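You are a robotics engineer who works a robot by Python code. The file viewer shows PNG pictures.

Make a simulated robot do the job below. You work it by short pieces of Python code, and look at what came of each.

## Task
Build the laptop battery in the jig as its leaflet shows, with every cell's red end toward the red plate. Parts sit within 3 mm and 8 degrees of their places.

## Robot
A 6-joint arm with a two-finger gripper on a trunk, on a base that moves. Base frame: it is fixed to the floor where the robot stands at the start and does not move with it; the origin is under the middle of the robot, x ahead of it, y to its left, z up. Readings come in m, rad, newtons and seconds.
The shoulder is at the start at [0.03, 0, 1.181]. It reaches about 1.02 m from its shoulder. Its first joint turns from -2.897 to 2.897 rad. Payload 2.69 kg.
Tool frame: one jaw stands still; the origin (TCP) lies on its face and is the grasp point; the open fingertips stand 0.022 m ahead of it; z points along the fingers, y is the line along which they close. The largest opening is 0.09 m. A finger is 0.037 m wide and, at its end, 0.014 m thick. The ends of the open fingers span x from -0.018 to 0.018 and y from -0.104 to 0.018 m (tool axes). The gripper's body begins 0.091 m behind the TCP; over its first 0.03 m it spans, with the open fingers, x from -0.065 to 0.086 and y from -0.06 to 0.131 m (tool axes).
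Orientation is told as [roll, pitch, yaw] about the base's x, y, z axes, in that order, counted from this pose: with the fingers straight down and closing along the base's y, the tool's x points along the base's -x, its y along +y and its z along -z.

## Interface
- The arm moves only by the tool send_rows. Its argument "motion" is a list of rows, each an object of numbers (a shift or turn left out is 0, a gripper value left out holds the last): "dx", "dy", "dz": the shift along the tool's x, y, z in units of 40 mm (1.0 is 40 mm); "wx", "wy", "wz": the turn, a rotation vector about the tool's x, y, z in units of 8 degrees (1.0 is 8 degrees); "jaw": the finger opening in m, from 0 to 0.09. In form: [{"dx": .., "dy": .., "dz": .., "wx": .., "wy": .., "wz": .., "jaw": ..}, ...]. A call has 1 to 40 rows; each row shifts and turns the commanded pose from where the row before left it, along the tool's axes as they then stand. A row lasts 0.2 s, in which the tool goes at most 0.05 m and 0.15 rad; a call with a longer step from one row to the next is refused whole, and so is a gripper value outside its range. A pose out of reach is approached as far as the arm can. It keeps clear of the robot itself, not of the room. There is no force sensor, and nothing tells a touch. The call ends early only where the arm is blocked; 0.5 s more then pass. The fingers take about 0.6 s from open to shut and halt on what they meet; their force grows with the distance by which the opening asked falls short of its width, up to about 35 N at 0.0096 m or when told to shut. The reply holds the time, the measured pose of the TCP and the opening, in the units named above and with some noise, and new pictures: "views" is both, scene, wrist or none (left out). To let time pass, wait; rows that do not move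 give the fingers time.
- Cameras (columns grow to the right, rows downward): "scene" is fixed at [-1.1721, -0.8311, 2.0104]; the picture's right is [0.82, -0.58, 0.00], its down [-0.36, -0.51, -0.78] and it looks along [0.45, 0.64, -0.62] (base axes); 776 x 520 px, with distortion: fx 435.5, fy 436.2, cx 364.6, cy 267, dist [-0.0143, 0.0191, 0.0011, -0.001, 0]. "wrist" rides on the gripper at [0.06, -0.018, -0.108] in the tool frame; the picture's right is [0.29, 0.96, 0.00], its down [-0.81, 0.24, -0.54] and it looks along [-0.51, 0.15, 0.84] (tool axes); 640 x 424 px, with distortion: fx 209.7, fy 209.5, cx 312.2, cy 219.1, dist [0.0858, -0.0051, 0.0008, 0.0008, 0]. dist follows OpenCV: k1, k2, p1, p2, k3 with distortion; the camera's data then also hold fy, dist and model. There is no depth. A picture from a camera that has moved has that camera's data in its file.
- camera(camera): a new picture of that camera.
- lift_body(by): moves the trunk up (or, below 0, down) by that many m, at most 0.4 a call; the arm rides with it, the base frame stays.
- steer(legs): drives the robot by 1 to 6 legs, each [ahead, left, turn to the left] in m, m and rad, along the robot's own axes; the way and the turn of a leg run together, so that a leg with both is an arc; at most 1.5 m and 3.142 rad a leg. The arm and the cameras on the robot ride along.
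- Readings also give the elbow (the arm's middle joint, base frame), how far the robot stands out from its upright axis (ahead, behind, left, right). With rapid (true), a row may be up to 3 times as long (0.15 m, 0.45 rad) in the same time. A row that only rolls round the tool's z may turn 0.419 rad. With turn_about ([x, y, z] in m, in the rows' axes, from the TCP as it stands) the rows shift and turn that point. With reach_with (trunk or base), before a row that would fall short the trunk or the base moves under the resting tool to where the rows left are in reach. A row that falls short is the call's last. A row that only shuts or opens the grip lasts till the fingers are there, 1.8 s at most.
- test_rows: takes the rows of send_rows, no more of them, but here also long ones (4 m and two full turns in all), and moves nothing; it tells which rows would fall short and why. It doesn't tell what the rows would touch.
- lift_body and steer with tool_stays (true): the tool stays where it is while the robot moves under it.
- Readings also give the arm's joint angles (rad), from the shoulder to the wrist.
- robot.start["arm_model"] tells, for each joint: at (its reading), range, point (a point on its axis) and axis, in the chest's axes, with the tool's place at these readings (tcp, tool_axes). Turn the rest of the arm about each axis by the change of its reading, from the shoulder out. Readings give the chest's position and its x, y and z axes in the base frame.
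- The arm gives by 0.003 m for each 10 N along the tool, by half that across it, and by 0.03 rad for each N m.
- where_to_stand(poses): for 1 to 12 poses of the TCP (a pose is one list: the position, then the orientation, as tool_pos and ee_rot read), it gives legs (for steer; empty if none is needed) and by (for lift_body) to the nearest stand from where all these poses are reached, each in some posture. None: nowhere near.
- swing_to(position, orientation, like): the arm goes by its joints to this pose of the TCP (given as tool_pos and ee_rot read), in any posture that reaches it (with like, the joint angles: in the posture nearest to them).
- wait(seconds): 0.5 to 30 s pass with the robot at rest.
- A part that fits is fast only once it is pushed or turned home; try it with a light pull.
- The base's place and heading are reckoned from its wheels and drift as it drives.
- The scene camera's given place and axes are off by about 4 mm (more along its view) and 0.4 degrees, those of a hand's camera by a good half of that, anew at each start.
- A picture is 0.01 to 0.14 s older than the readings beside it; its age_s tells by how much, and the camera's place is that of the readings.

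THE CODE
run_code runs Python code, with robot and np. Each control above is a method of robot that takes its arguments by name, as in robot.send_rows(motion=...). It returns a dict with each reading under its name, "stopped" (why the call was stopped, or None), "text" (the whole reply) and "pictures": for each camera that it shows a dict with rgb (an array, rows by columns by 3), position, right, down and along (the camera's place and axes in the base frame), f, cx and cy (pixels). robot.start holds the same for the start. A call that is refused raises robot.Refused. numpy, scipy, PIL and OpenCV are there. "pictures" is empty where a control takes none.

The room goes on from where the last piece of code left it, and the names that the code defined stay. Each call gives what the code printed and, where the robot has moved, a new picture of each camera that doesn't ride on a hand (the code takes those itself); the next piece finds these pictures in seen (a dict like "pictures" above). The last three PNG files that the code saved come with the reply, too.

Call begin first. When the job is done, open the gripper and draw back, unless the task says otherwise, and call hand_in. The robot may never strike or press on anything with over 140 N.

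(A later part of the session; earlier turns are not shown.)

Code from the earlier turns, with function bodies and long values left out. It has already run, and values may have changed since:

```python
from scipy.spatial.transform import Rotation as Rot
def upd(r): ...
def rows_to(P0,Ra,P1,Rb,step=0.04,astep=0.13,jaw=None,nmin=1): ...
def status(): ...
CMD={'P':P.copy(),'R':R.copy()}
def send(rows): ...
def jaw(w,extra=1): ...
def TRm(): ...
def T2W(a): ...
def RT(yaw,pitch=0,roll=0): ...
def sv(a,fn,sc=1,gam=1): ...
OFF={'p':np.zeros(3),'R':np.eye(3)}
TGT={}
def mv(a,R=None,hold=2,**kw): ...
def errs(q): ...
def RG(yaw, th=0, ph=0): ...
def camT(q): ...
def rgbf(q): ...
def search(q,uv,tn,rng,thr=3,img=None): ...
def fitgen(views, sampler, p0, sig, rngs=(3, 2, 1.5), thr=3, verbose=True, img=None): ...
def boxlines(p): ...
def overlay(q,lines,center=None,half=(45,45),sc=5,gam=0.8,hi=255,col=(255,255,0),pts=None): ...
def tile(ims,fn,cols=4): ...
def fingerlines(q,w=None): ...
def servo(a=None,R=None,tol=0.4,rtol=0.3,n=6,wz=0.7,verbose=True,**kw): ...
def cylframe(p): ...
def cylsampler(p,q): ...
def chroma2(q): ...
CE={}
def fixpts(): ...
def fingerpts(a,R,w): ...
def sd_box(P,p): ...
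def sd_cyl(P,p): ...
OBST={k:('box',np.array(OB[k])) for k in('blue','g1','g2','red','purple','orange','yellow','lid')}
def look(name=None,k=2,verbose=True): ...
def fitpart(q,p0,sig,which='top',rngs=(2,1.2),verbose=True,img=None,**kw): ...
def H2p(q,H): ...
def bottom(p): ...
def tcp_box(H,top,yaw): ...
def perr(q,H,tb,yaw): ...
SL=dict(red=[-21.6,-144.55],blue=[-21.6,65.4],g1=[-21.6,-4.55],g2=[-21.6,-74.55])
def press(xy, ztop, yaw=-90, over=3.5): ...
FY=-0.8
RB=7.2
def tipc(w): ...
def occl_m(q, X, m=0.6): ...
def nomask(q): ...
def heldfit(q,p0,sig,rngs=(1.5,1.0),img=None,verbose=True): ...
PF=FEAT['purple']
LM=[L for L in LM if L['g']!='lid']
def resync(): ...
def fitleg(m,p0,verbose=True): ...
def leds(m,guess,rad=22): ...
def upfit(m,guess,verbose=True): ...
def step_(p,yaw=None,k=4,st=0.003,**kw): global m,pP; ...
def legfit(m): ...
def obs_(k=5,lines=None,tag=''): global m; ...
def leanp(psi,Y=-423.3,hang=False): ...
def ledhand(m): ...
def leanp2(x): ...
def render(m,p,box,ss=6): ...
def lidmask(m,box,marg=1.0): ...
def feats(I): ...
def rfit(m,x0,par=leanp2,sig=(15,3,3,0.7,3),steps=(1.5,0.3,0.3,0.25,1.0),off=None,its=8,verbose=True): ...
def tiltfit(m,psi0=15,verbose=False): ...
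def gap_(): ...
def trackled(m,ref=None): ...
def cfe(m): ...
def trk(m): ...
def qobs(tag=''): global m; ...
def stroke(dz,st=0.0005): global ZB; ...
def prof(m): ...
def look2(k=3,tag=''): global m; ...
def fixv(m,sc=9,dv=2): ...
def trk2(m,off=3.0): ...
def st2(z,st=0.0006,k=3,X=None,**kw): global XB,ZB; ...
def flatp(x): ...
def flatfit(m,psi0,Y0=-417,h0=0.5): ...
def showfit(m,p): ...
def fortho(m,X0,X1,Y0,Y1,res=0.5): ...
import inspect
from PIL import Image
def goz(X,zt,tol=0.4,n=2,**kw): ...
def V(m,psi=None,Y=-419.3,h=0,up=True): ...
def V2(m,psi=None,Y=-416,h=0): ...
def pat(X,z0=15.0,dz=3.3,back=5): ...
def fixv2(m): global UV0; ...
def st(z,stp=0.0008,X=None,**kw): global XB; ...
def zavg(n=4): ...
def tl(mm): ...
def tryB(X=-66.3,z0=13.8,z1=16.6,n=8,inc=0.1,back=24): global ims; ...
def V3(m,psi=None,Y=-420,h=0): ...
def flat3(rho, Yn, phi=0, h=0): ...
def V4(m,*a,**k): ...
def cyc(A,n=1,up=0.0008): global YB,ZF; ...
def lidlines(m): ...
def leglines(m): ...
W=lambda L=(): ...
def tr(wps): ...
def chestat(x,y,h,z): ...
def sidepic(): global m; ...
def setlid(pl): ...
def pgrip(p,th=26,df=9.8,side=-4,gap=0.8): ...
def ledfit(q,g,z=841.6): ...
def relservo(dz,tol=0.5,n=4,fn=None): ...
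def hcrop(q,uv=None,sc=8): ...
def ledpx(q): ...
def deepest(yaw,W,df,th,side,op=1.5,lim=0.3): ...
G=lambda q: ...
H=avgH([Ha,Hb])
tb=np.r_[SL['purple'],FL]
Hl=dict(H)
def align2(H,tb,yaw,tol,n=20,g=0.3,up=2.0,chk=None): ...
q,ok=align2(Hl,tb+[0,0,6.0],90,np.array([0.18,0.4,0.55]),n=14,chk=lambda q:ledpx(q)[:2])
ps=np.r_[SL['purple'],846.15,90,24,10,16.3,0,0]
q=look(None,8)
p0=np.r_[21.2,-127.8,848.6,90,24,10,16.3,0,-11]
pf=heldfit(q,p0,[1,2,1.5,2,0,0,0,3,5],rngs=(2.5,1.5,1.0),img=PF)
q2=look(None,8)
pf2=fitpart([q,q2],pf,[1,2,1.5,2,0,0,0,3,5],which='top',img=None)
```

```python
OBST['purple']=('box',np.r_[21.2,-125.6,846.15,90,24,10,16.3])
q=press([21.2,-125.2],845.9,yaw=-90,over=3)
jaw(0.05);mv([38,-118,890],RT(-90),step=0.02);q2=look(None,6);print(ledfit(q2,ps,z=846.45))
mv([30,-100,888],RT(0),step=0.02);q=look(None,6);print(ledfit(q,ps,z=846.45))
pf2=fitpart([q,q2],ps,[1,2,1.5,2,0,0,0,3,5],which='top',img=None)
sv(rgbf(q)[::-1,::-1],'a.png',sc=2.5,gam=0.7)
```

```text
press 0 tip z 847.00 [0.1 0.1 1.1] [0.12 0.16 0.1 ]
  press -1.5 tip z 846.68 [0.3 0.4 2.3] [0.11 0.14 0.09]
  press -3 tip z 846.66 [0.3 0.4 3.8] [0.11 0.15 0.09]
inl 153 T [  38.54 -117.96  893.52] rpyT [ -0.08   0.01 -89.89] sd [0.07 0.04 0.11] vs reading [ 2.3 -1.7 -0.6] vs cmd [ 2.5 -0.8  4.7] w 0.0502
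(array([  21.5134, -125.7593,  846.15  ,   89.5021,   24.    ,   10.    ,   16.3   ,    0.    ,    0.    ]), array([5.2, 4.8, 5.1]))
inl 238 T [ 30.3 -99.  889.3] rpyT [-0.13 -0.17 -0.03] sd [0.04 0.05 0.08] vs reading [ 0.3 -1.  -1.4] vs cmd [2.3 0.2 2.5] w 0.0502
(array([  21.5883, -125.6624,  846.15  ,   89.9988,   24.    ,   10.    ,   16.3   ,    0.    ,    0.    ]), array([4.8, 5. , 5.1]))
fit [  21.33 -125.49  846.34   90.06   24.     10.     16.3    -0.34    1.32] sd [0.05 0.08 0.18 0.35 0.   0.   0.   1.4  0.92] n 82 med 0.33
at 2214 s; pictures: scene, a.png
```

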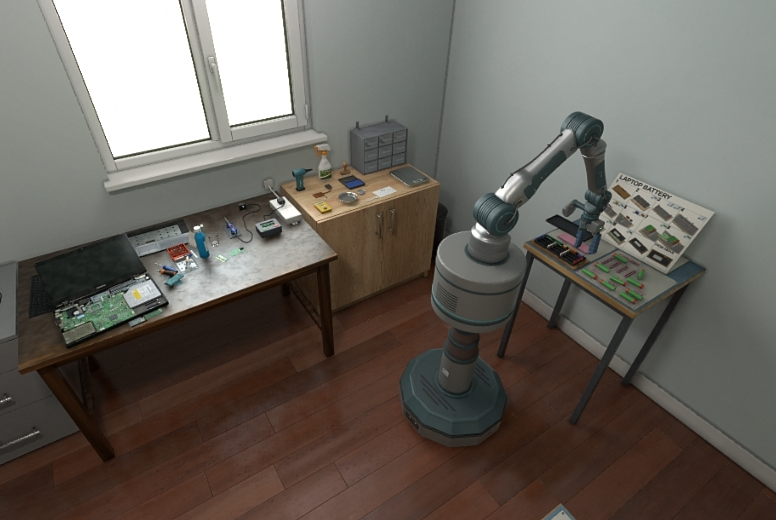

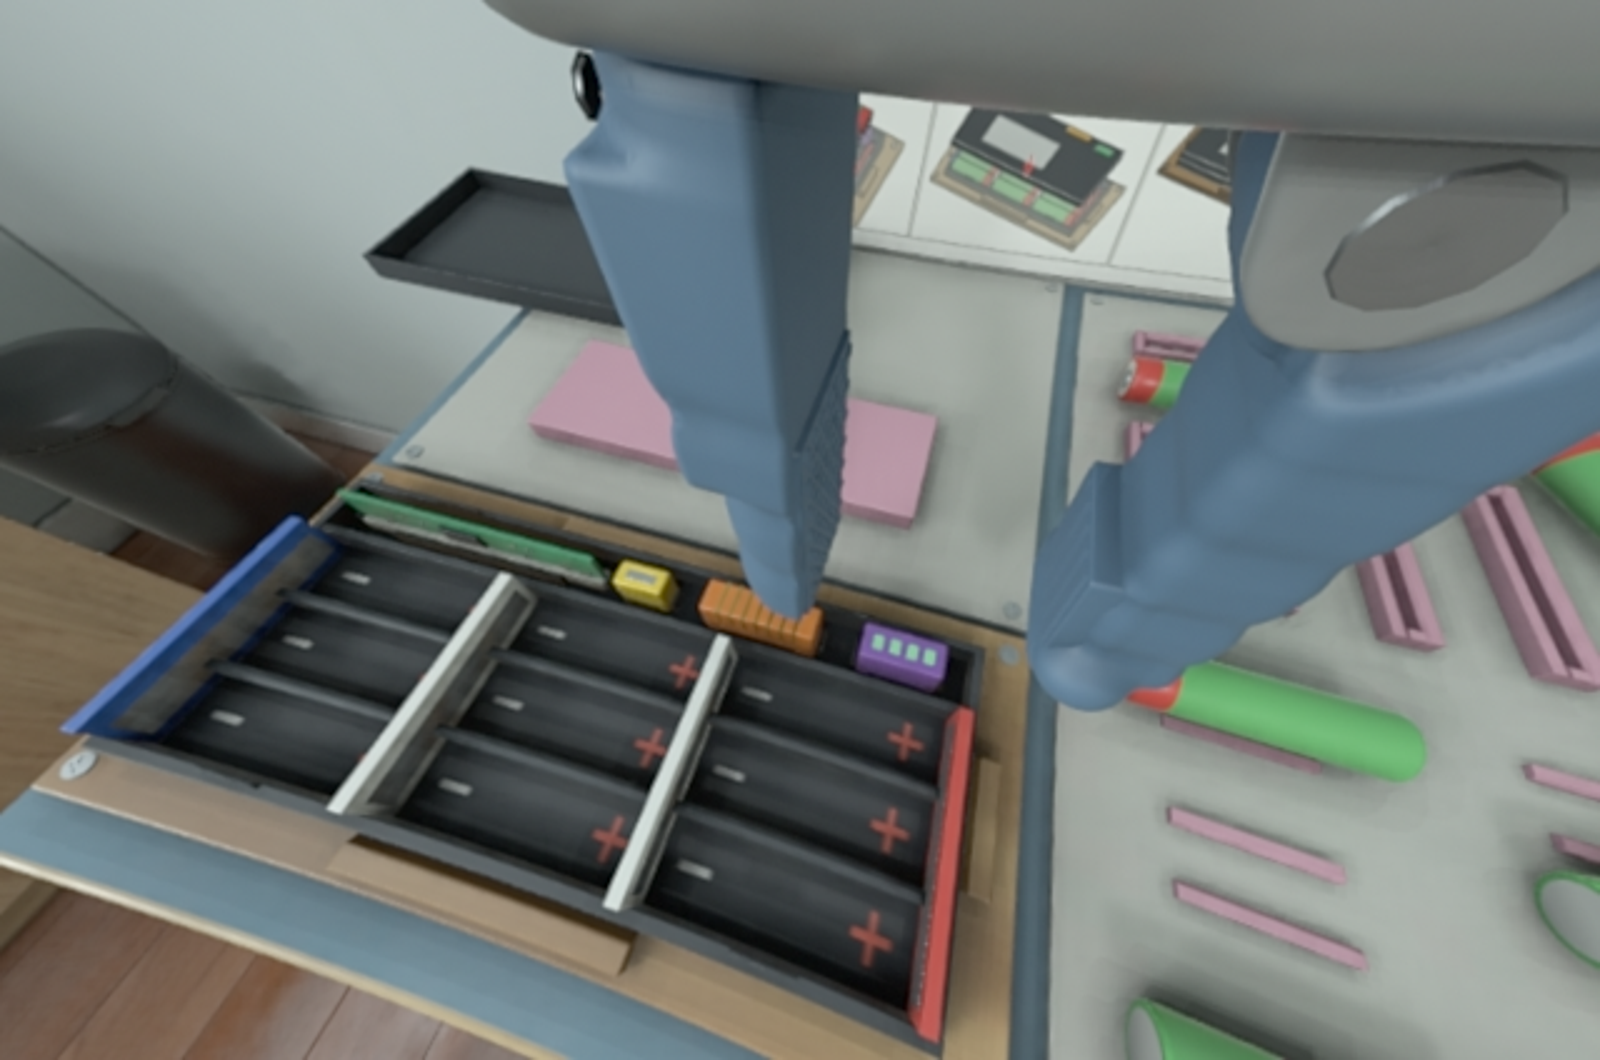

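```python
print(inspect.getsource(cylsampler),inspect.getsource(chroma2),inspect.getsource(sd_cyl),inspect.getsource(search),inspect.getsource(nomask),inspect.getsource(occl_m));print(CE);print(OBST['A'],OBST['rib1'],OBST['g1'],OBST['blue'],OBST['front'],OBST['pcb'])
mv([30,-100,1090],RT(0));r=upd(robot.lift_body(by=-0.17));resync();status();print(r['chest position'],r['trunk travel left (down, up)'])
mv([20,-290,930],RT(0));q=look(None,4)
sv(rgbf(q)[::-1,::-1],'a.png',sc=2.5,gam=0.8)
```

```text
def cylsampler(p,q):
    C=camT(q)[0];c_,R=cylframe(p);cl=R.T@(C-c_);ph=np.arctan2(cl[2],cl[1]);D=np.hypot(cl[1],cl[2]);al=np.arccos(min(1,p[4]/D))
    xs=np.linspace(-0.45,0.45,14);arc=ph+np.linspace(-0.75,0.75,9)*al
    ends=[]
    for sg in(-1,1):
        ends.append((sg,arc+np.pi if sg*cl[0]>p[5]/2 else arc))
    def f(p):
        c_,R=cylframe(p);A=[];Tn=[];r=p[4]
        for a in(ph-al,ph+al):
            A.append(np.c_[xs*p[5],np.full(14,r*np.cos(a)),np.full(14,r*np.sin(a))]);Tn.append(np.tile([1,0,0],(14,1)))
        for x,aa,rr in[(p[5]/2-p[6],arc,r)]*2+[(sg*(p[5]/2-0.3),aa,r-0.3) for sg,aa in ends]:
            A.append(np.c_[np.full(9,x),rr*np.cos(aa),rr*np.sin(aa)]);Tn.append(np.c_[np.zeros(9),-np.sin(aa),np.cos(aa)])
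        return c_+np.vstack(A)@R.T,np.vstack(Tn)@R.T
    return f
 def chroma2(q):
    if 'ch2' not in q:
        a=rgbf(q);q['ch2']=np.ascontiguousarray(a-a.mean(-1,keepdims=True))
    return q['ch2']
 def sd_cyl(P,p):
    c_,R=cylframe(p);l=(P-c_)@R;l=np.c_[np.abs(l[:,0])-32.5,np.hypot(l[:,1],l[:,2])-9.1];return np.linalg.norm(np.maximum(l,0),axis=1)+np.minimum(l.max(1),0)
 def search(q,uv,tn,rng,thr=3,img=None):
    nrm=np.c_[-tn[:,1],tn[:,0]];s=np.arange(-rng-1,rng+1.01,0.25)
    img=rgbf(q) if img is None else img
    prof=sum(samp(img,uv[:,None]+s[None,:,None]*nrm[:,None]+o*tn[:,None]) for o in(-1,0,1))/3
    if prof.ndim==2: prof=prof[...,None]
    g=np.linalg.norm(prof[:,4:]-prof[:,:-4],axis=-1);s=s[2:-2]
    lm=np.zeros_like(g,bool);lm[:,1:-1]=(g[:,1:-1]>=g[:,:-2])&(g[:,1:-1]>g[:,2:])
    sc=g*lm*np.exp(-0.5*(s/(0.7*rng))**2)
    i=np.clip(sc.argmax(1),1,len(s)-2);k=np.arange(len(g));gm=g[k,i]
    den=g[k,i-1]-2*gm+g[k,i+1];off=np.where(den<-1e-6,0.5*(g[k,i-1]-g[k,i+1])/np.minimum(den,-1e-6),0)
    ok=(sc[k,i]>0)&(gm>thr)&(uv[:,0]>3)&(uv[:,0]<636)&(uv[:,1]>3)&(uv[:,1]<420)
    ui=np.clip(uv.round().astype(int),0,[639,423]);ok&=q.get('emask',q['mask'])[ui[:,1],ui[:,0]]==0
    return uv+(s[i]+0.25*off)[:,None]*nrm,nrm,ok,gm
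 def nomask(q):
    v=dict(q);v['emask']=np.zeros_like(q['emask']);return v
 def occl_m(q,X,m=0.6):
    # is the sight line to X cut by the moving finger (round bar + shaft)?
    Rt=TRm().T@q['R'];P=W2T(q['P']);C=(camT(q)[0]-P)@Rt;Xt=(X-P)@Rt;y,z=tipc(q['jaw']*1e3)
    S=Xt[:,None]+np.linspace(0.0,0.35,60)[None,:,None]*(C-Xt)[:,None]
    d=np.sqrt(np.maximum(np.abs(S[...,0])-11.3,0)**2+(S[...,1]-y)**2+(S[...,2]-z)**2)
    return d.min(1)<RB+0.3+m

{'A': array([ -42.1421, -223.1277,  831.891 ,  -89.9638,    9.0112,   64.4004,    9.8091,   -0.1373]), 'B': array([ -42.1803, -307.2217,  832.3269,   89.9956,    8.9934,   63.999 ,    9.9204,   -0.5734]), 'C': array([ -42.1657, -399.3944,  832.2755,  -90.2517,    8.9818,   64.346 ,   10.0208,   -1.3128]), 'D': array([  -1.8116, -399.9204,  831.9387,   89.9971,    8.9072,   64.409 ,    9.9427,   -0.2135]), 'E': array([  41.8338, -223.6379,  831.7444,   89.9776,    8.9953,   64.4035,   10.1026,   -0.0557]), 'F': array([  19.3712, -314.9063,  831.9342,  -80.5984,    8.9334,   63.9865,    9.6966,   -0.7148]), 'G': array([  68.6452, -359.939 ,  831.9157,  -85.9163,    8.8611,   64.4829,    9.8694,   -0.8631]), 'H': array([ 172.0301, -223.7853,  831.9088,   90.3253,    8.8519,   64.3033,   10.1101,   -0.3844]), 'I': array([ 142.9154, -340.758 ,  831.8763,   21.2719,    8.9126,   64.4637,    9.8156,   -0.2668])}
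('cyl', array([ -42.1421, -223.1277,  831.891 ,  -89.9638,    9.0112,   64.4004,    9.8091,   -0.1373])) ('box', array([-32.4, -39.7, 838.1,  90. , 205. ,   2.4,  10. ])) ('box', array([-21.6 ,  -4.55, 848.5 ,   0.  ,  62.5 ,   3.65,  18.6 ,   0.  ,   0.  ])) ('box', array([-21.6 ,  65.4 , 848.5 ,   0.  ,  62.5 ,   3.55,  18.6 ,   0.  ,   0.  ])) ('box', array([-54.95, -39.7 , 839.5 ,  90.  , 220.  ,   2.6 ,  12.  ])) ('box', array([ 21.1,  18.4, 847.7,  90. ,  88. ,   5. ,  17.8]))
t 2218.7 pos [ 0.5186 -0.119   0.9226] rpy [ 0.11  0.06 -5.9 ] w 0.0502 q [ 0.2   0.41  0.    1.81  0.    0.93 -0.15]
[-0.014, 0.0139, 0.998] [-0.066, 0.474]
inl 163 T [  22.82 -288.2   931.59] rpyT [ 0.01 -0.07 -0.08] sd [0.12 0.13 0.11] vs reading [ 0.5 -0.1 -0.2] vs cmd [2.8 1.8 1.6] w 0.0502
at 2220 s; pictures: scene, a.png
```

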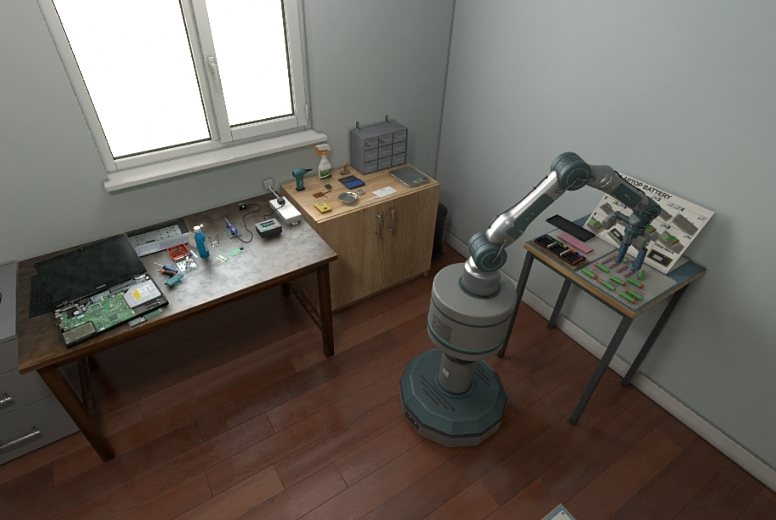

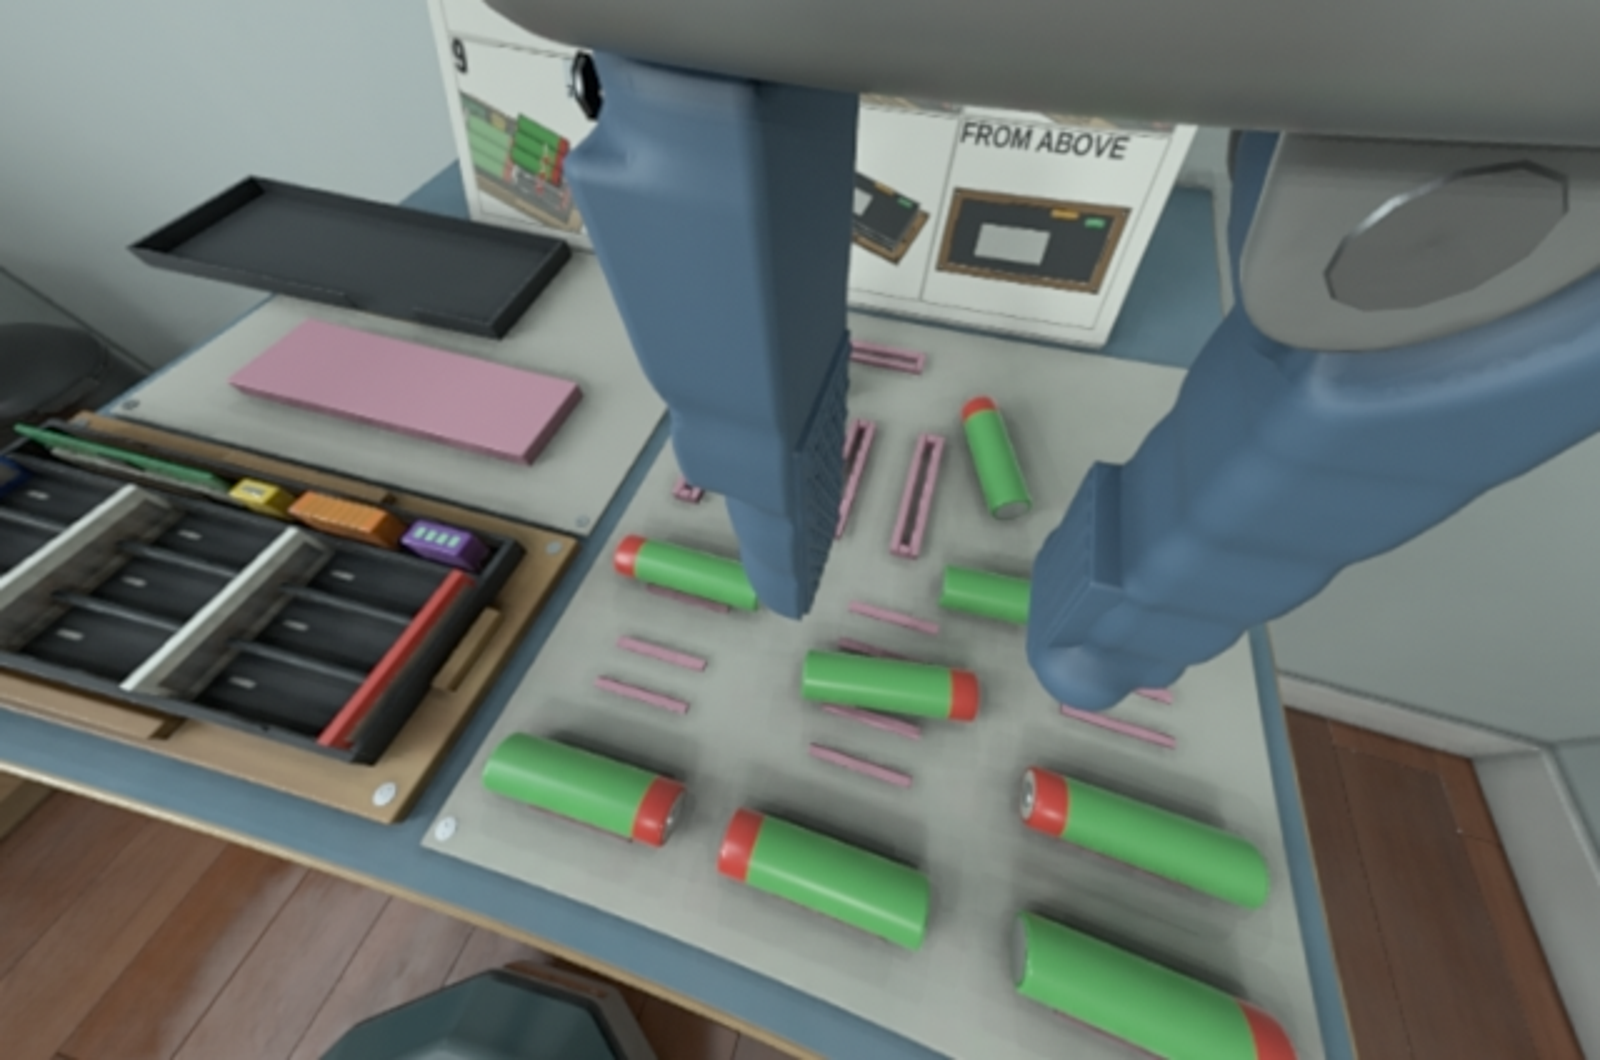

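```python
for k,v in OBST.items(): print(k,v[0],np.round(v[1],2))
print(CE)
status()
```

```text
blue box [-21.6   65.4  848.5    0.    62.5    3.55  18.6    0.     0.  ]
g1 box [-21.6   -4.55 848.5    0.    62.5    3.65  18.6    0.     0.  ]
g2 box [-21.6  -74.55 848.5    0.    62.5    3.65  18.6    0.     0.  ]
red box [ -21.6  -144.55  848.5     0.     62.5     3.55   18.6     0.      0.  ]
lid box [196.16  57.25 824.8   91.24 219.7   87.7    1.8 ]
A cyl [ -42.14 -223.13  831.89  -89.96    9.01   64.4     9.81   -0.14]
B cyl [ -42.18 -307.22  832.33   90.      8.99   64.      9.92   -0.57]
C cyl [ -42.17 -399.39  832.28  -90.25    8.98   64.35   10.02   -1.31]
D cyl [  -1.81 -399.92  831.94   90.      8.91   64.41    9.94   -0.21]
E cyl [  41.83 -223.64  831.74   89.98    9.     64.4    10.1    -0.06]
F cyl [  19.37 -314.91  831.93  -80.6     8.93   63.99    9.7    -0.71]
G cyl [  68.65 -359.94  831.92  -85.92    8.86   64.48    9.87   -0.86]
H cyl [ 172.03 -223.79  831.91   90.33    8.85   64.3    10.11   -0.38]
I cyl [ 142.92 -340.76  831.88   21.27    8.91   64.46    9.82   -0.27]
mat box [  85 -180  823    0  330  560   10]
jig box [-12.1 -39.2 827.4   0.  112.  252.    6. ]
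front box [-54.95 -39.7  839.5   90.   220.     2.6   12.  ]
back box [ 30.45 -39.7  839.5   90.   220.     2.6   12.  ]
left box [-12.25  68.95 839.5    0.    88.     2.6   12.  ]
right box [ -12.25 -148.4   839.5     0.     88.      2.6    12.  ]
part box [ 11.6 -39.7 839.5  90.  220.    2.4  12. ]
rib1 box [-32.4 -39.7 838.1  90.  205.    2.4  10. ]
rib2 box [-10.75 -39.7  838.1   90.   205.     2.4   10.  ]
fN box [-60.3 -39.3 832.4  90.   77.    8.    5. ]
fF box [ 36.2 -39.3 832.4  90.   77.    8.    5. ]
fL box [-12.1  75.2 832.4   0.   31.    8.    5. ]
fR box [ -12.1 -153.7  832.4    0.    31.     8.     5. ]
lip1 box [-52.8  30.8 842.6  90.   18.    2.    5. ]
lip2 box [ -52.8 -110.   842.6   90.    18.     2.     5. ]
lip3 box [ 28.3  30.8 842.6  90.   18.    2.    5. ]
lip4 box [  28.3 -110.   842.6   90.    18.     2.     5. ]
pcbhold box [ 205.45 -246.7   829.2    90.     96.     13.      6.  ]
riser box [102.06 -39.33 832.3   90.01 159.85  51.73   9.  ]
pcb box [ 21.1  18.4 847.7  90.   88.    5.   17.8]
rail0 box [  -9.2 -223.7  826.    90.    38.     4.     3. ]
rail1 box [   7.5 -223.7  826.    90.    38.     4.     3. ]
rail2 box [  -9.2 -311.2  826.    90.    38.     4.     3. ]
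rail3 box [   7.5 -311.2  826.    90.    38.     4.     3. ]
rail4 box [  32.7 -311.2  826.    90.    38.     4.     3. ]
rail5 box [  49.3 -311.2  826.    90.    38.     4.     3. ]
rail6 box [  32.7 -223.7  826.    90.    38.     4.     3. ]
rail7 box [  49.8 -223.7  826.    90.    38.     4.     3. ]
rail8 box [ -33.8 -223.7  826.    90.    38.     4.     3. ]
rail9 box [ -50.5 -223.7  826.    90.    38.     4.     3. ]
rail10 box [ -33.8 -311.2  826.    90.    38.     4.     3. ]
rail11 box [ -50.5 -311.2  826.    90.    38.     4.     3. ]
yellow box [ 21.15 -41.35 844.5   90.    16.     8.    14.6 ]
orange box [ 21.23 -81.4  846.15  90.    36.    10.    16.3 ]
lidE0 box [193.8  166.22 834.4   91.24   1.7   87.7   11.  ]
lidS0 box [153.17  56.31 834.4   91.24 219.7    1.7   11.  ]
lidE1 box [198.53 -51.73 834.4   91.24   1.7   87.7   11.  ]
lidS1 box [239.15  58.18 834.4   91.24 219.7    1.7   11.  ]
purple box [  21.2  -125.6   846.15   90.     24.     10.     16.3 ]
{'A': array([ -42.1421, -223.1277,  831.891 ,  -89.9638,    9.0112,   64.4004,    9.8091,   -0.1373]), 'B': array([ -42.1803, -307.2217,  832.3269,   89.9956,    8.9934,   63.999 ,    9.9204,   -0.5734]), 'C': array([ -42.1657, -399.3944,  832.2755,  -90.2517,    8.9818,   64.346 ,   10.0208,   -1.3128]), 'D': array([  -1.8116, -399.9204,  831.9387,   89.9971,    8.9072,   64.409 ,    9.9427,   -0.2135]), 'E': array([  41.8338, -223.6379,  831.7444,   89.9776,    8.9953,   64.4035,   10.1026,   -0.0557]), 'F': array([  19.3712, -314.9063,  831.9342,  -80.5984,    8.9334,   63.9865,    9.6966,   -0.7148]), 'G': array([  68.6452, -359.939 ,  831.9157,  -85.9163,    8.8611,   64.4829,    9.8694,   -0.8631]), 'H': array([ 172.0301, -223.7853,  831.9088,   90.3253,    8.8519,   64.3033,   10.1101,   -0.3844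]), 'I': array([ 142.9154, -340.758 ,  831.8763,   21.2719,    8.9126,   64.4637,    9.8156,   -0.2668])}
t 2220.3 pos [ 0.4961 -0.3059  0.9313] rpy [ 0.   0.  -5.9] w 0.0502 q [ 0.53  0.52  0.    1.6   0.    1.02 -0.48]
at 2220 s; pictures: none, as the robot has not moved
```

```python
q=look('now',2)
from PIL import Image
Image.fromarray(q['rgb'].astype(np.uint8)).resize((1280,848),Image.LANCZOS).save('/tmp/now.png')
print(q.keys())
print(type(LM), len(LM))
```

```text
inl 163 T [  22.81 -288.19  931.58] rpyT [ 0.01 -0.07 -0.08] sd [0.12 0.13 0.11] vs reading [ 0.5 -0.1 -0.2] vs cmd [2.8 1.8 1.6] w 0.0502
dict_keys(['position', 'right', 'down', 'along', 'f', 'cx', 'cy', 'fy', 'dist', 'model', 'age_s', 'rgb', 'tp', 'tR', 'jaw', 'emask', 'mask', 'C0', 'R0', 'im', 'cov', 'nin', 'P', 'R', 'sd'])
<class 'list'> 1242
at 2220 s; pictures: now.png
```

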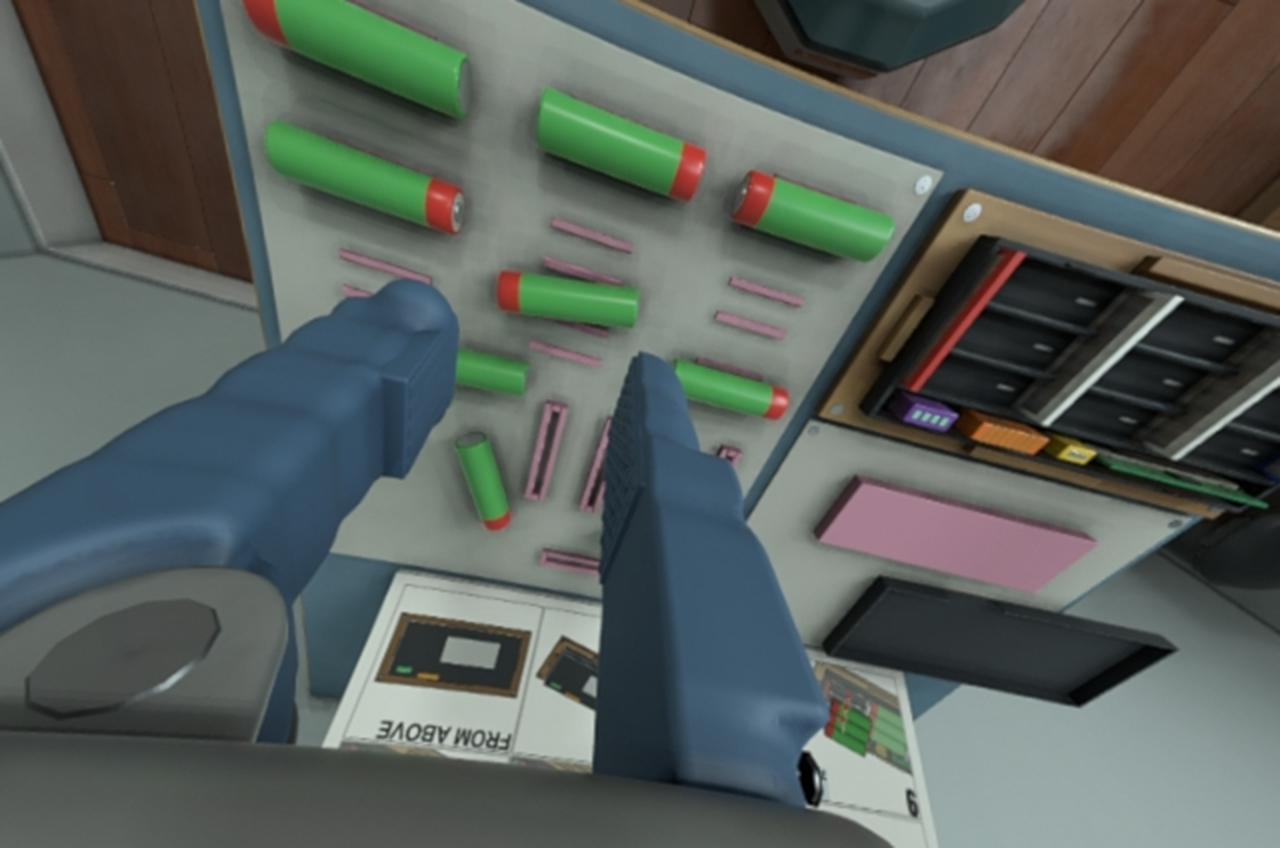

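```python
from scipy.optimize import brentq
def cellw(zc,r=9.0):
    f=lambda w:np.hypot(tipc(w)[0]-(FY-r),tipc(w)[1]-zc)-(r+RB)
    w=brentq(f,8,30);return w,np.degrees(np.arcsin((zc-tipc(w)[1])/(r+RB)))
def celltcp(c,yaw,th,zc,gap=0.0,x=0.0,r=9.0):
    R=RG(yaw,th);Rt=TRm().T@R;return np.array(c,float)-Rt@[x,FY-r-gap,zc],R
def mind(a,R,w,skip=()):
    best=(99,None)
    for fn,P in fingerpts(a,R,w).items():
        for k,(ty,p_) in OBST.items():
            if k in skip or np.linalg.norm(np.array(p_[:2])-a[:2])>330: continue
            d=(sd_box if ty=='box' else sd_cyl)(P,p_).min()
            if d<best[0]: best=(d,fn+':'+k)
    return best
print(fixpts().round(1).tolist())
for zc in (10,11,12,13,13.5,14,15): print(zc,np.round(cellw(zc),1))
# rails for C, D, H, that the picture shows, added from the pattern
for nm in 'CDH':
    for s in(-1,1):
        OBST['rail%s%d'%(nm,s)]=('box',np.array([CE[nm][0]+s*8.35,CE[nm][1],826,90,38,4,3.]))
for nm in 'ABCDEFGHI':
    p=CE[nm];c=np.r_[p[:2],832.0]
    for yaw in (p[3],p[3]-180 if p[3]>0 else p[3]+180):
        res=None
        for zc in np.arange(11,16.1,0.5):
            w,al=cellw(zc);bb=(-9,)
            for th in range(4,28,2):
                a,R=celltcp(c,yaw,th,zc,gap=1.0);d1=mind(a,R,w+3.5,skip=(nm,));d2=mind(a,R,w+1,skip=(nm,));d=min(d1,d2)
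                if d[0]>bb[0]: bb=(d[0],d[1],th)
            if bb[0]>0.5: res=(zc,round(al,1),bb);break
        print(nm,round(yaw),res)
```

```text
[[0.0, 22.0], [1.9, 22.0], [3.9, 22.0], [5.8, 22.0], [7.7, 22.0], [9.7, 22.0], [11.6, 22.0], [0.0, -45.0], [0.0, -42.2], [0.0, -39.4], [0.0, -36.6], [0.0, -33.8], [0.0, -31.0], [0.0, -28.2], [0.0, -25.5], [0.0, -22.7], [0.0, -19.9], [0.0, -17.1], [0.0, -14.3], [0.0, -11.5], [0.0, -8.7], [0.0, -5.9], [0.0, -3.1], [0.0, -0.3], [0.0, 2.5], [0.0, 5.2], [0.0, 8.0], [0.0, 10.8], [0.0, 13.6], [0.0, 16.4], [0.0, 19.2], [0.0, 22.0], [32.0, -45.0], [31.7, -42.2], [31.4, -39.4], [31.2, -36.6], [30.9, -33.8], [30.6, -31.0], [30.3, -28.2], [30.0, -25.5], [25.8, -22.7], [21.0, -19.9], [20.4, -17.1], [19.9, -14.3], [19.3, -11.5], [18.7, -8.7], [18.2, -5.9], [17.6, -3.1], [17.1, -0.3], [16.4, 2.5], [15.7, 5.2], [15.0, 8.0], [14.3, 10.8], [13.7, 13.6], [13.0, 16.4], [12.3, 19.2], [11.6, 22.0]]
10 [17.6  6.4]
11 [17.4 10.1]
12 [17.2 13.9]
13 [16.9 17.9]
13.5 [16.7 19.9]
14 [16.5 22. ]
15 [16.  26.4]
A -90 (np.float64(11.5), np.float64(12.0), (np.float64(0.5349189121745894), 'fixed:mat', 10))
A 90 (np.float64(11.5), np.float64(12.0), (np.float64(0.5349189121745894), 'fixed:mat', 10))
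B 90 (np.float64(11.5), np.float64(12.0), (np.float64(0.5349189121745894), 'fixed:mat', 10))
B -90 (np.float64(11.5), np.float64(12.0), (np.float64(0.5349189121745894), 'fixed:mat', 10))
C -90 (np.float64(11.5), np.float64(12.0), (np.float64(0.5349189121745894), 'fixed:mat', 10))
C 90 (np.float64(14.5), np.float64(24.2), (np.float64(0.5841106192454308), 'moving:D', 4))
D 90 (np.float64(11.5), np.float64(12.0), (np.float64(0.5349189121747031), 'fixed:mat', 10))
D -90 (np.float64(15.0), np.float64(26.4), (np.float64(0.5958773339899626), 'moving:C', 4))
E 90 (np.float64(11.5), np.float64(12.0), (np.float64(0.5349189121745894), 'fixed:mat', 10))
E -90 (np.float64(11.5), np.float64(12.0), (np.float64(0.5349189121745894), 'fixed:mat', 10))
F -81 (np.float64(14.5), np.float64(24.2), (np.float64(0.9093392553281774), 'fixed:rail4', 12))
F 99 (np.float64(14.5), np.float64(24.2), (np.float64(0.9080259864503986), 'moving:rail4', 12))
G -86 (np.float64(13.0), np.float64(17.9), (np.float64(0.8203607113291316), 'moving:F', 6))
G 94 (np.float64(11.5), np.float64(12.0), (np.float64(0.5349189121745894), 'fixed:mat', 10))
H 90 (np.float64(13.0), np.float64(17.9), (np.float64(0.932808016936945), 'moving:pcbhold', 6))
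H -90 (np.float64(11.5), np.float64(12.0), (np.float64(0.5349189121745894), 'fixed:mat', 10))
I 21 (np.float64(11.5), np.float64(12.0), (np.float64(0.5349189121745894), 'fixed:mat', 10))
I -159 (np.float64(11.5), np.float64(12.0), (np.float64(0.5349189121745894), 'fixed:mat', 10))
at 2220 s; pictures: none, as the robot has not moved
```

```python
ROWS={'b':0.1,'m':-21.6,'f':-43.2};BAYS={'L':30.4,'M':-39.55,'R':-109.55};ZS=838.85
def relh(bay,row,filled,yaw,zc=12.0,lim=1.0,ths=range(-20,50,4)):
    for k in filled: OBST['tmp'+k]=('cyl',np.array([ROWS[k],BAYS[bay],ZS,-90,9,64.5,10,0]))
    w,al=cellw(zc);out=[]
    for th in ths:
        lo,hi=0,24
        for it in range(7):
            h=(lo+hi)/2;a,R=celltcp([ROWS[row],BAYS[bay],ZS+h],yaw,th,zc)
            d=min(mind(a,R,w),mind(a,R,w+3.5))
            if d[0]>lim: hi=h
            else: lo=h
        out.append((round(hi,1),th))
    for k in filled: OBST.pop('tmp'+k)
    return sorted(out)[:3]
import time
t0=time.time()
for bay in 'LM':
  for row,filled in [('m',''),('b',''),('f',''),('b','m'),('f','m'),('m','b'),('m','f'),('m','bf')]:
    print(bay,row,filled,[(yaw,relh(bay,row,filled,yaw,ths=range(-16,44,6))[:2]) for yaw in(-90,90)])
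print(time.time()-t0)
```

```text
L m  [(-90, [(8.8, 8), (9.9, 2)]), (90, [(7.7, 14), (8.8, 8)])]
L b  [(-90, [(12.0, 26), (13.7, 32)]), (90, [(12.6, -10), (12.8, -4)])]
L f  [(-90, [(8.8, 8), (9.9, 2)]), (90, [(8.1, 20), (9.2, 14)])]
L b m [(-90, [(17.4, 8), (18.9, 14)]), (90, [(17.2, 8), (18.8, 14)])]
L f m [(-90, [(13.5, 26), (13.7, 20)]), (90, [(14.8, 2), (15.6, -4)])]
L m b [(-90, [(13.5, 20), (14.4, 26)]), (90, [(12.6, -10), (12.8, -4)])]
L m f [(-90, [(12.6, -10), (12.8, -4)]), (90, [(13.7, 20), (15.4, 14)])]
L m bf [(-90, [(17.2, 8), (18.9, 14)]), (90, [(17.4, 8), (18.9, 14)])]
M m  [(-90, [(7.7, 14), (8.2, 20)]), (90, [(7.7, 14), (8.8, 8)])]
M b  [(-90, [(12.0, 26), (13.7, 32)]), (90, [(12.6, -10), (12.8, -4)])]
M f  [(-90, [(8.1, 14), (8.8, 8)]), (90, [(8.1, 20), (9.0, 14)])]
M b m [(-90, [(17.4, 8), (18.9, 14)]), (90, [(17.2, 8), (18.8, 14)])]
M f m [(-90, [(11.8, 26), (13.7, 20)]), (90, [(12.8, -4), (14.1, -10)])]
M m b [(-90, [(11.8, 26), (13.5, 20)]), (90, [(12.6, -10), (12.8, -4)])]
M m f [(-90, [(12.6, -10), (12.8, -4)]), (90, [(13.7, 20), (15.4, 14)])]
M m bf [(-90, [(17.2, 8), (18.9, 14)]), (90, [(17.4, 8), (18.9, 14)])]
72.48068761825562
at 2220 s; pictures: none, as the robot has not moved
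```

```python
def cyllines(p):
    c_,R=cylframe(p);t=np.linspace(0,2*np.pi,37);L=[]
    for x in(-p[5]/2,p[5]/2-p[6],p[5]/2): L.append(c_+np.c_[np.full(37,x),p[4]*np.cos(t),p[4]*np.sin(t)]@R.T)
    return L
def cyl0(p): return np.array([p[0],p[1],832.0,p[3],9.0,64.4,10.0,0.0])
nm='A';p=cyl0(CE[nm]);ZC=12.0;TH=12
w,al=cellw(ZC)
a,R=celltcp(p[:3],-90,TH,ZC,gap=1.0)
print(a,w,al)
jaw((w+3.5)*1e-3)
mv([a[0],a[1],905],R)
qa=servo(a+[0,0,40],tol=0.8,n=3)
q1=look('A1',2)
qb=servo(a+[0,0,20],tol=0.5,n=4)
q2=look('A2',2)
for v in (q1,q2): fitgen([v],cylsampler,p,[2,2,0,3,0,1,1,0],img=chroma2)
p1=fitgen([q1,q2],cylsampler,p,[2,2,1,3,.3,1,1,0],img=chroma2)
tile([overlay(v,cyllines(p1)+fingerlines(v),center=p1[:3],half=(60,70),sc=6) for v in(q1,q2)],'/tmp/a.png',2)
status()
```

```text
[ -34.0731 -223.1277  845.9832] 17.22554479925565 13.900915748913583
servo 2 at [ -33.6  -222.29  886.25] err [0.48 0.84 0.27] [ 0.07 -0.01  0.02] inl 76 sd [0.1  0.1  0.27] w 0.0213
inl 76 T [ -33.6  -222.29  886.25] rpyT [ 12.01   0.08 -89.98] sd [0.1  0.1  0.27] vs reading [ 2.4 -1.3 -0.7] vs cmd [ 2.9  0.2 -1.2] w 0.0213
servo 3 at [ -32.56 -222.88  865.12] err [ 1.52  0.25 -0.87] [-0.1  -0.3   0.01] inl 60 sd [0.12 0.11 0.27] w 0.0213
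inl 60 T [ -32.57 -222.88  865.1 ] rpyT [ 12.3   -0.1  -89.99] sd [0.12 0.11 0.27] vs reading [ 1.6 -0.4 -0.7] vs cmd [ 2.8 -0.9 -1.3] w 0.0213
fit [ -42.32 -224.37  832.    -90.34    9.     61.97    9.89    0.  ] sd [0.08 0.11 0.   0.25 0.   0.21 0.19 0.  ] n 51 med 0.29
fit [ -42.46 -223.18  832.    -90.32    9.     64.24    9.67    0.  ] sd [0.09 0.26 0.   0.23 0.   0.5  0.17 0.  ] n 42 med 0.19
fit [ -42.32 -224.54  831.65  -90.48    9.12   61.91    9.85    0.  ] sd [0.16 0.32 0.71 0.2  0.08 0.34 0.14 0.  ] n 95 med 0.37
t 2229.3 pos [ 0.4465 -0.235   0.8653] rpy [ 12.2   -0.17 -95.86] w 0.0213 q [0.51 0.36 0.   2.09 0.2  0.5  0.94]
at 2229 s; pictures: scene, a.png
```

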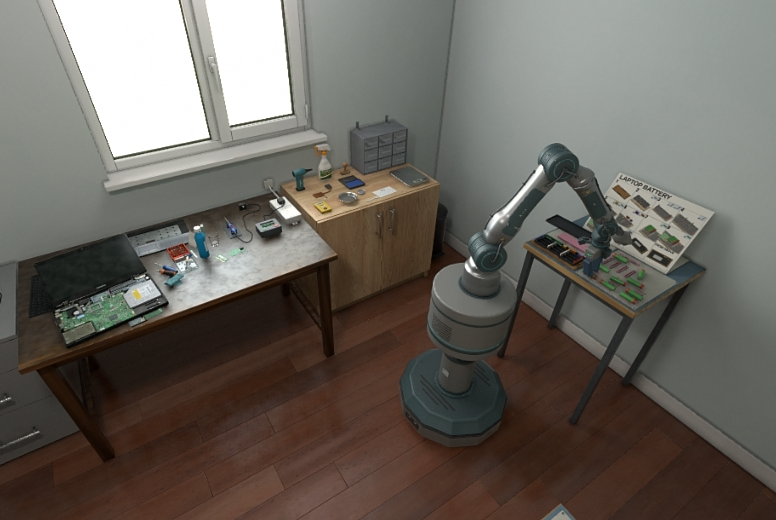

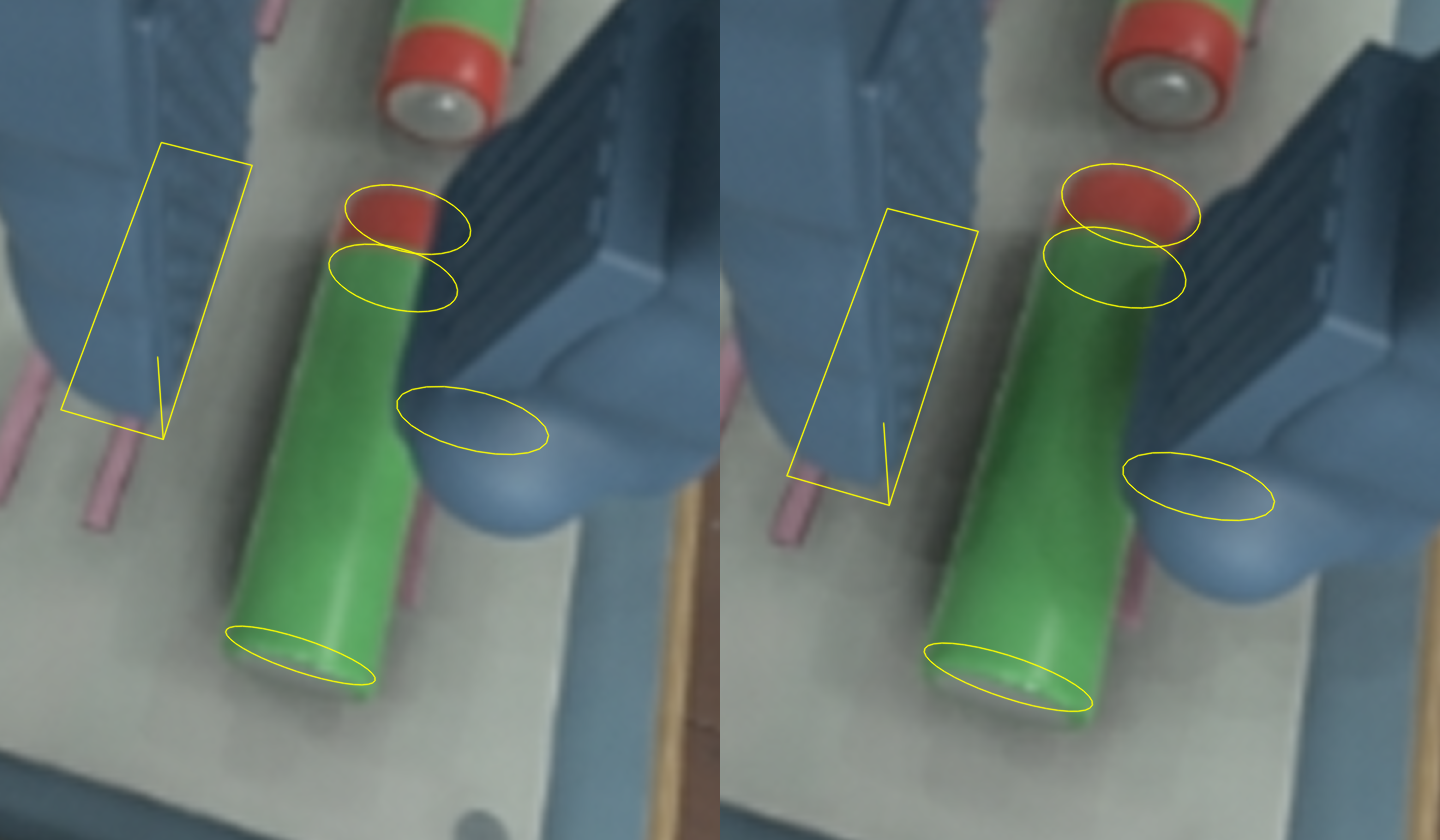

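```python
pB=cyl0(CE['B'])
ims=[overlay(q2,[],center=np.array([-42.3,-191,832]),half=(25,20),sc=14),overlay(q2,[],center=np.array([-42.2,-275,832]),half=(25,20),sc=14),
overlay(q2,cyllines(cyl0([-42.4,-223.2,0,-90.3])),center=np.array([-42.3,-191,832]),half=(25,20),sc=14),overlay(q2,cyllines(pB),center=np.array([-42.2,-275,832]),half=(25,20),sc=14)]
tile(ims,'/tmp/a.png',2)
sv(rgbf(q2)[::-1,::-1],'/tmp/b.png',2)
```

```text
at 2229 s; pictures: a.png, b.png
```

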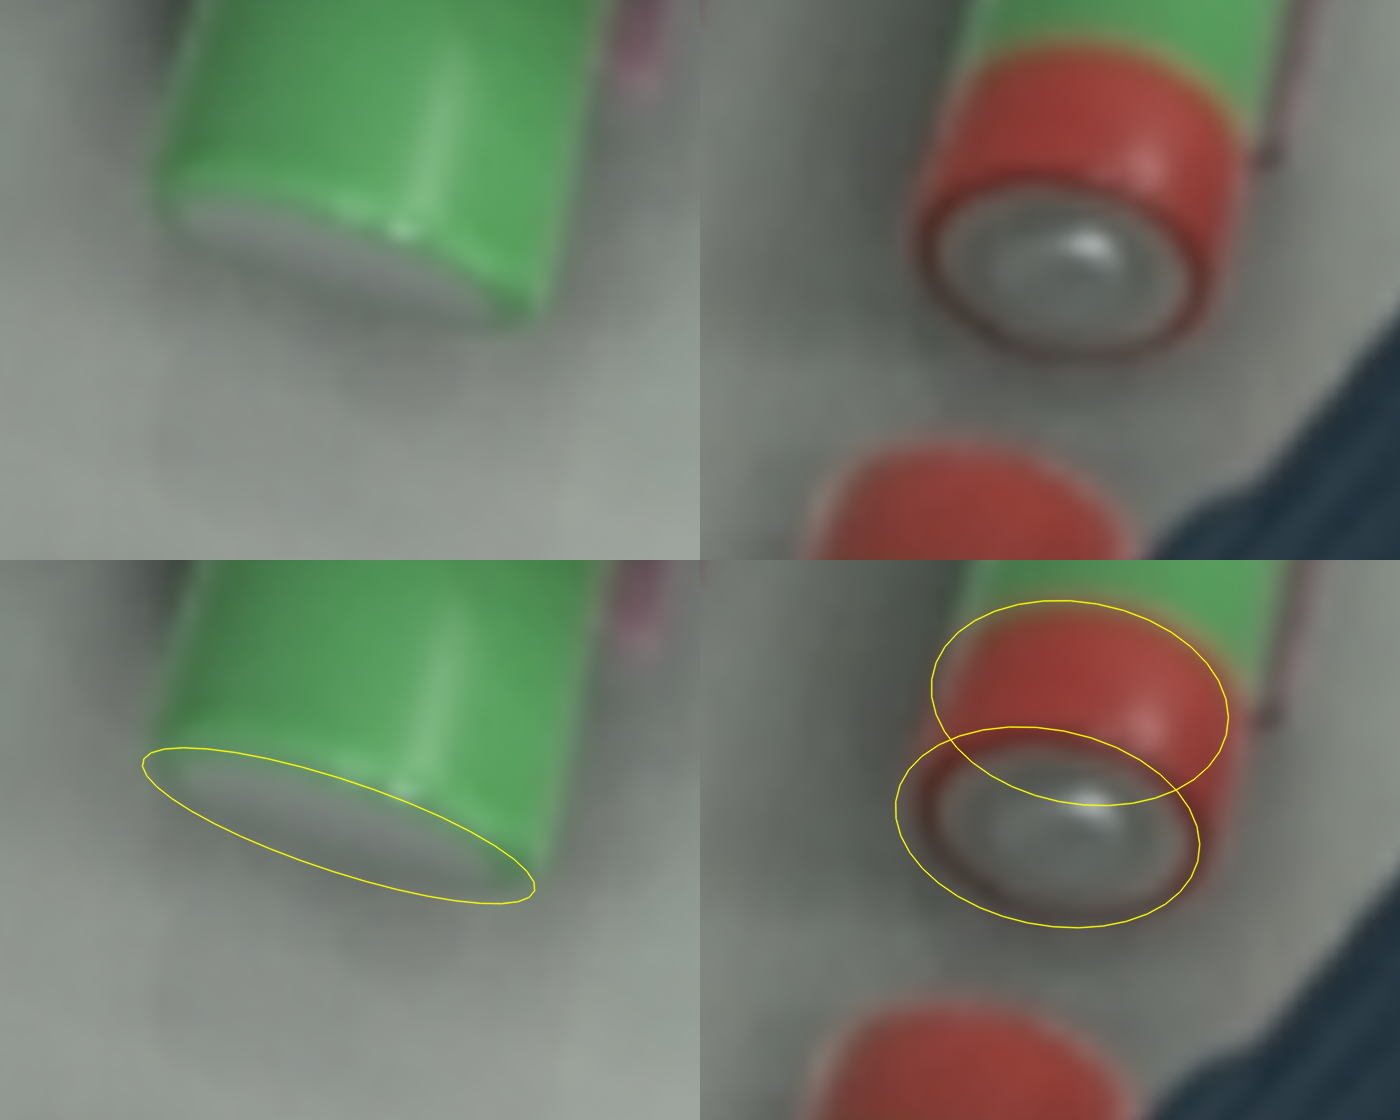

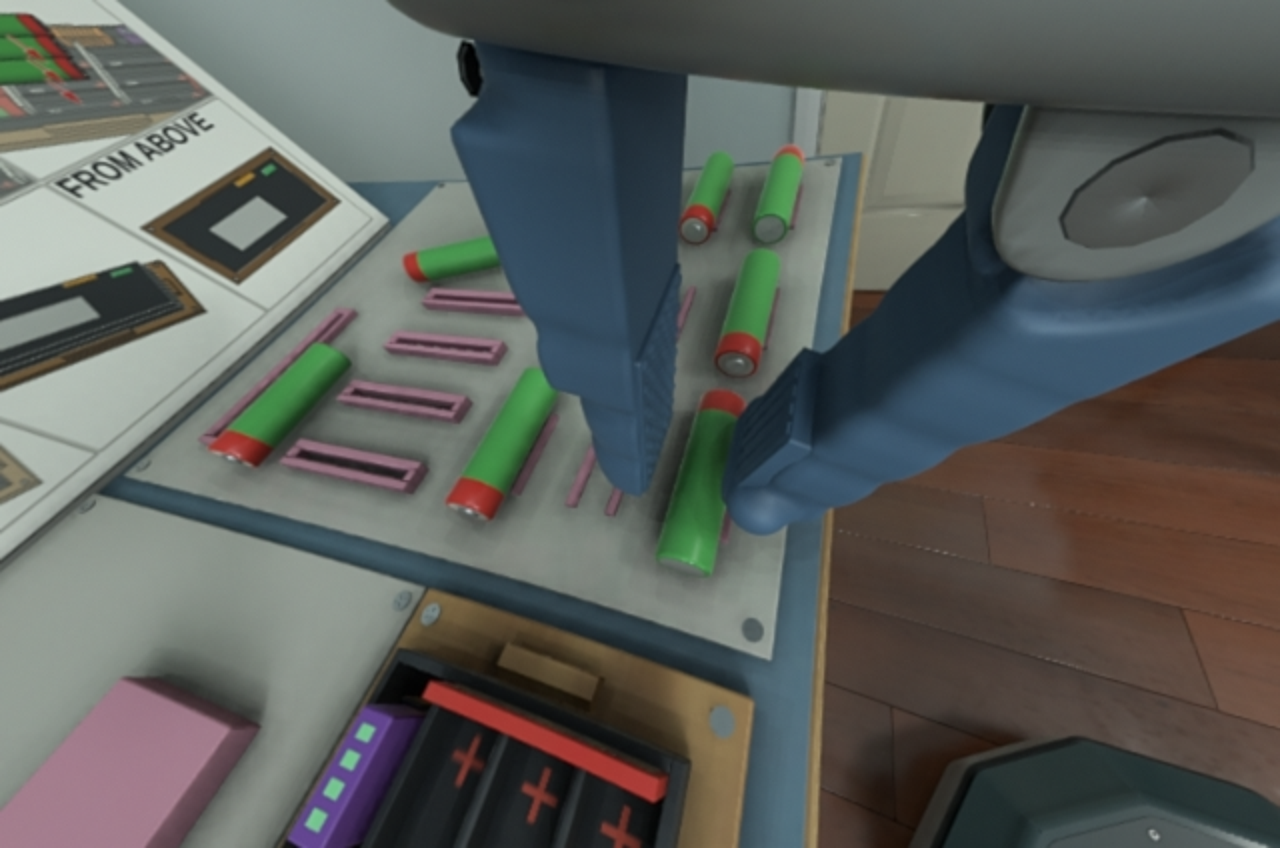

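```python
def cs2(p,q):
    # p: x,y,z,yaw,r,L,redlen,pitch,rdisc
    C=camT(q)[0];c_,R=cylframe(p);cl=R.T@(C-c_);ph=np.arctan2(cl[2],cl[1]);D=np.hypot(cl[1],cl[2]);al=np.arccos(min(1,p[4]/D))
    xs=np.linspace(-0.46,0.46,20);arc=ph+np.linspace(-0.7,0.7,11)*al;n=11
    seen_={sg:sg*cl[0]>p[5]/2 for sg in(-1,1)}
    def f(p):
        c_,R=cylframe(p);A=[];Tn=[];r=p[4]
        for a in(ph-al,ph+al):
            A.append(np.c_[xs*p[5],np.full(20,r*np.cos(a)),np.full(20,r*np.sin(a))]);Tn.append(np.tile([1,0,0],(20,1)))
        for x,rr in[(p[5]/2-p[6],r)]*2+[((sg*p[5]/2,p[8]) if seen_[sg] else (sg*(p[5]/2-0.3),r-0.3)) for sg in(-1,1)]:
            A.append(np.c_[np.full(n,x),rr*np.cos(arc),rr*np.sin(arc)]);Tn.append(np.c_[np.zeros(n),-np.sin(arc),np.cos(arc)])
        return c_+np.vstack(A)@R.T,np.vstack(Tn)@R.T
    return f
def cyl0(p): return np.array([p[0],p[1],832.0,p[3],9.0,64.4,10.0,0.0,7.3])
p=cyl0(CE['A'])
for v in ([q1],[q2],[q1,q2]): fitgen(v,cs2,p,[2,2,0,3,0,0,0,0,0],img=chroma2)
p1=fitgen([q1,q2],cs2,p,[2,2,0,3,0.3,1,1,0,0],img=chroma2)
for nm in 'BEH': fitgen([q1,q2],cs2,cyl0(CE[nm]),[2,2,0,3,0.3,1,1,0,1],img=chroma2)
```

```text
fit [ -42.34 -223.35  832.    -90.25    9.     64.4    10.      0.      7.3 ] sd [0.07 0.06 0.   0.19 0.   0.   0.   0.   0.  ] n 62 med 0.27
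fit [ -42.44 -223.43  832.    -90.2     9.     64.4    10.      0.      7.3 ] sd [0.07 0.05 0.   0.18 0.   0.   0.   0.   0.  ] n 64 med 0.38
fit [ -42.4  -223.39  832.    -90.3     9.     64.4    10.      0.      7.3 ] sd [0.05 0.04 0.   0.13 0.   0.   0.   0.   0.  ] n 123 med 0.34
fit [ -42.39 -223.3   832.    -90.32    9.06   64.06    9.82    0.      7.3 ] sd [0.06 0.06 0.   0.15 0.05 0.11 0.11 0.   0.  ] n 126 med 0.23
fit [ -43.09 -307.4   832.     90.      8.93   63.99    9.59    0.      7.31] sd [0.04 0.18 0.   0.11 0.05 0.35 0.33 0.   0.31] n 168 med 0.28
fit [  41.58 -223.81  832.     89.81    8.93   63.91    9.68    0.      7.42] sd [0.05 0.14 0.   0.14 0.04 0.28 0.16 0.   0.61] n 154 med 0.31
fit [ 172.2  -224.05  832.     90.95    8.74   64.31    9.77    0.      7.55] sd [0.09 0.09 0.   0.23 0.05 0.19 0.15 0.   0.77] n 175 med 0.31
at 2229 s; pictures: none, as the robot has not moved
```

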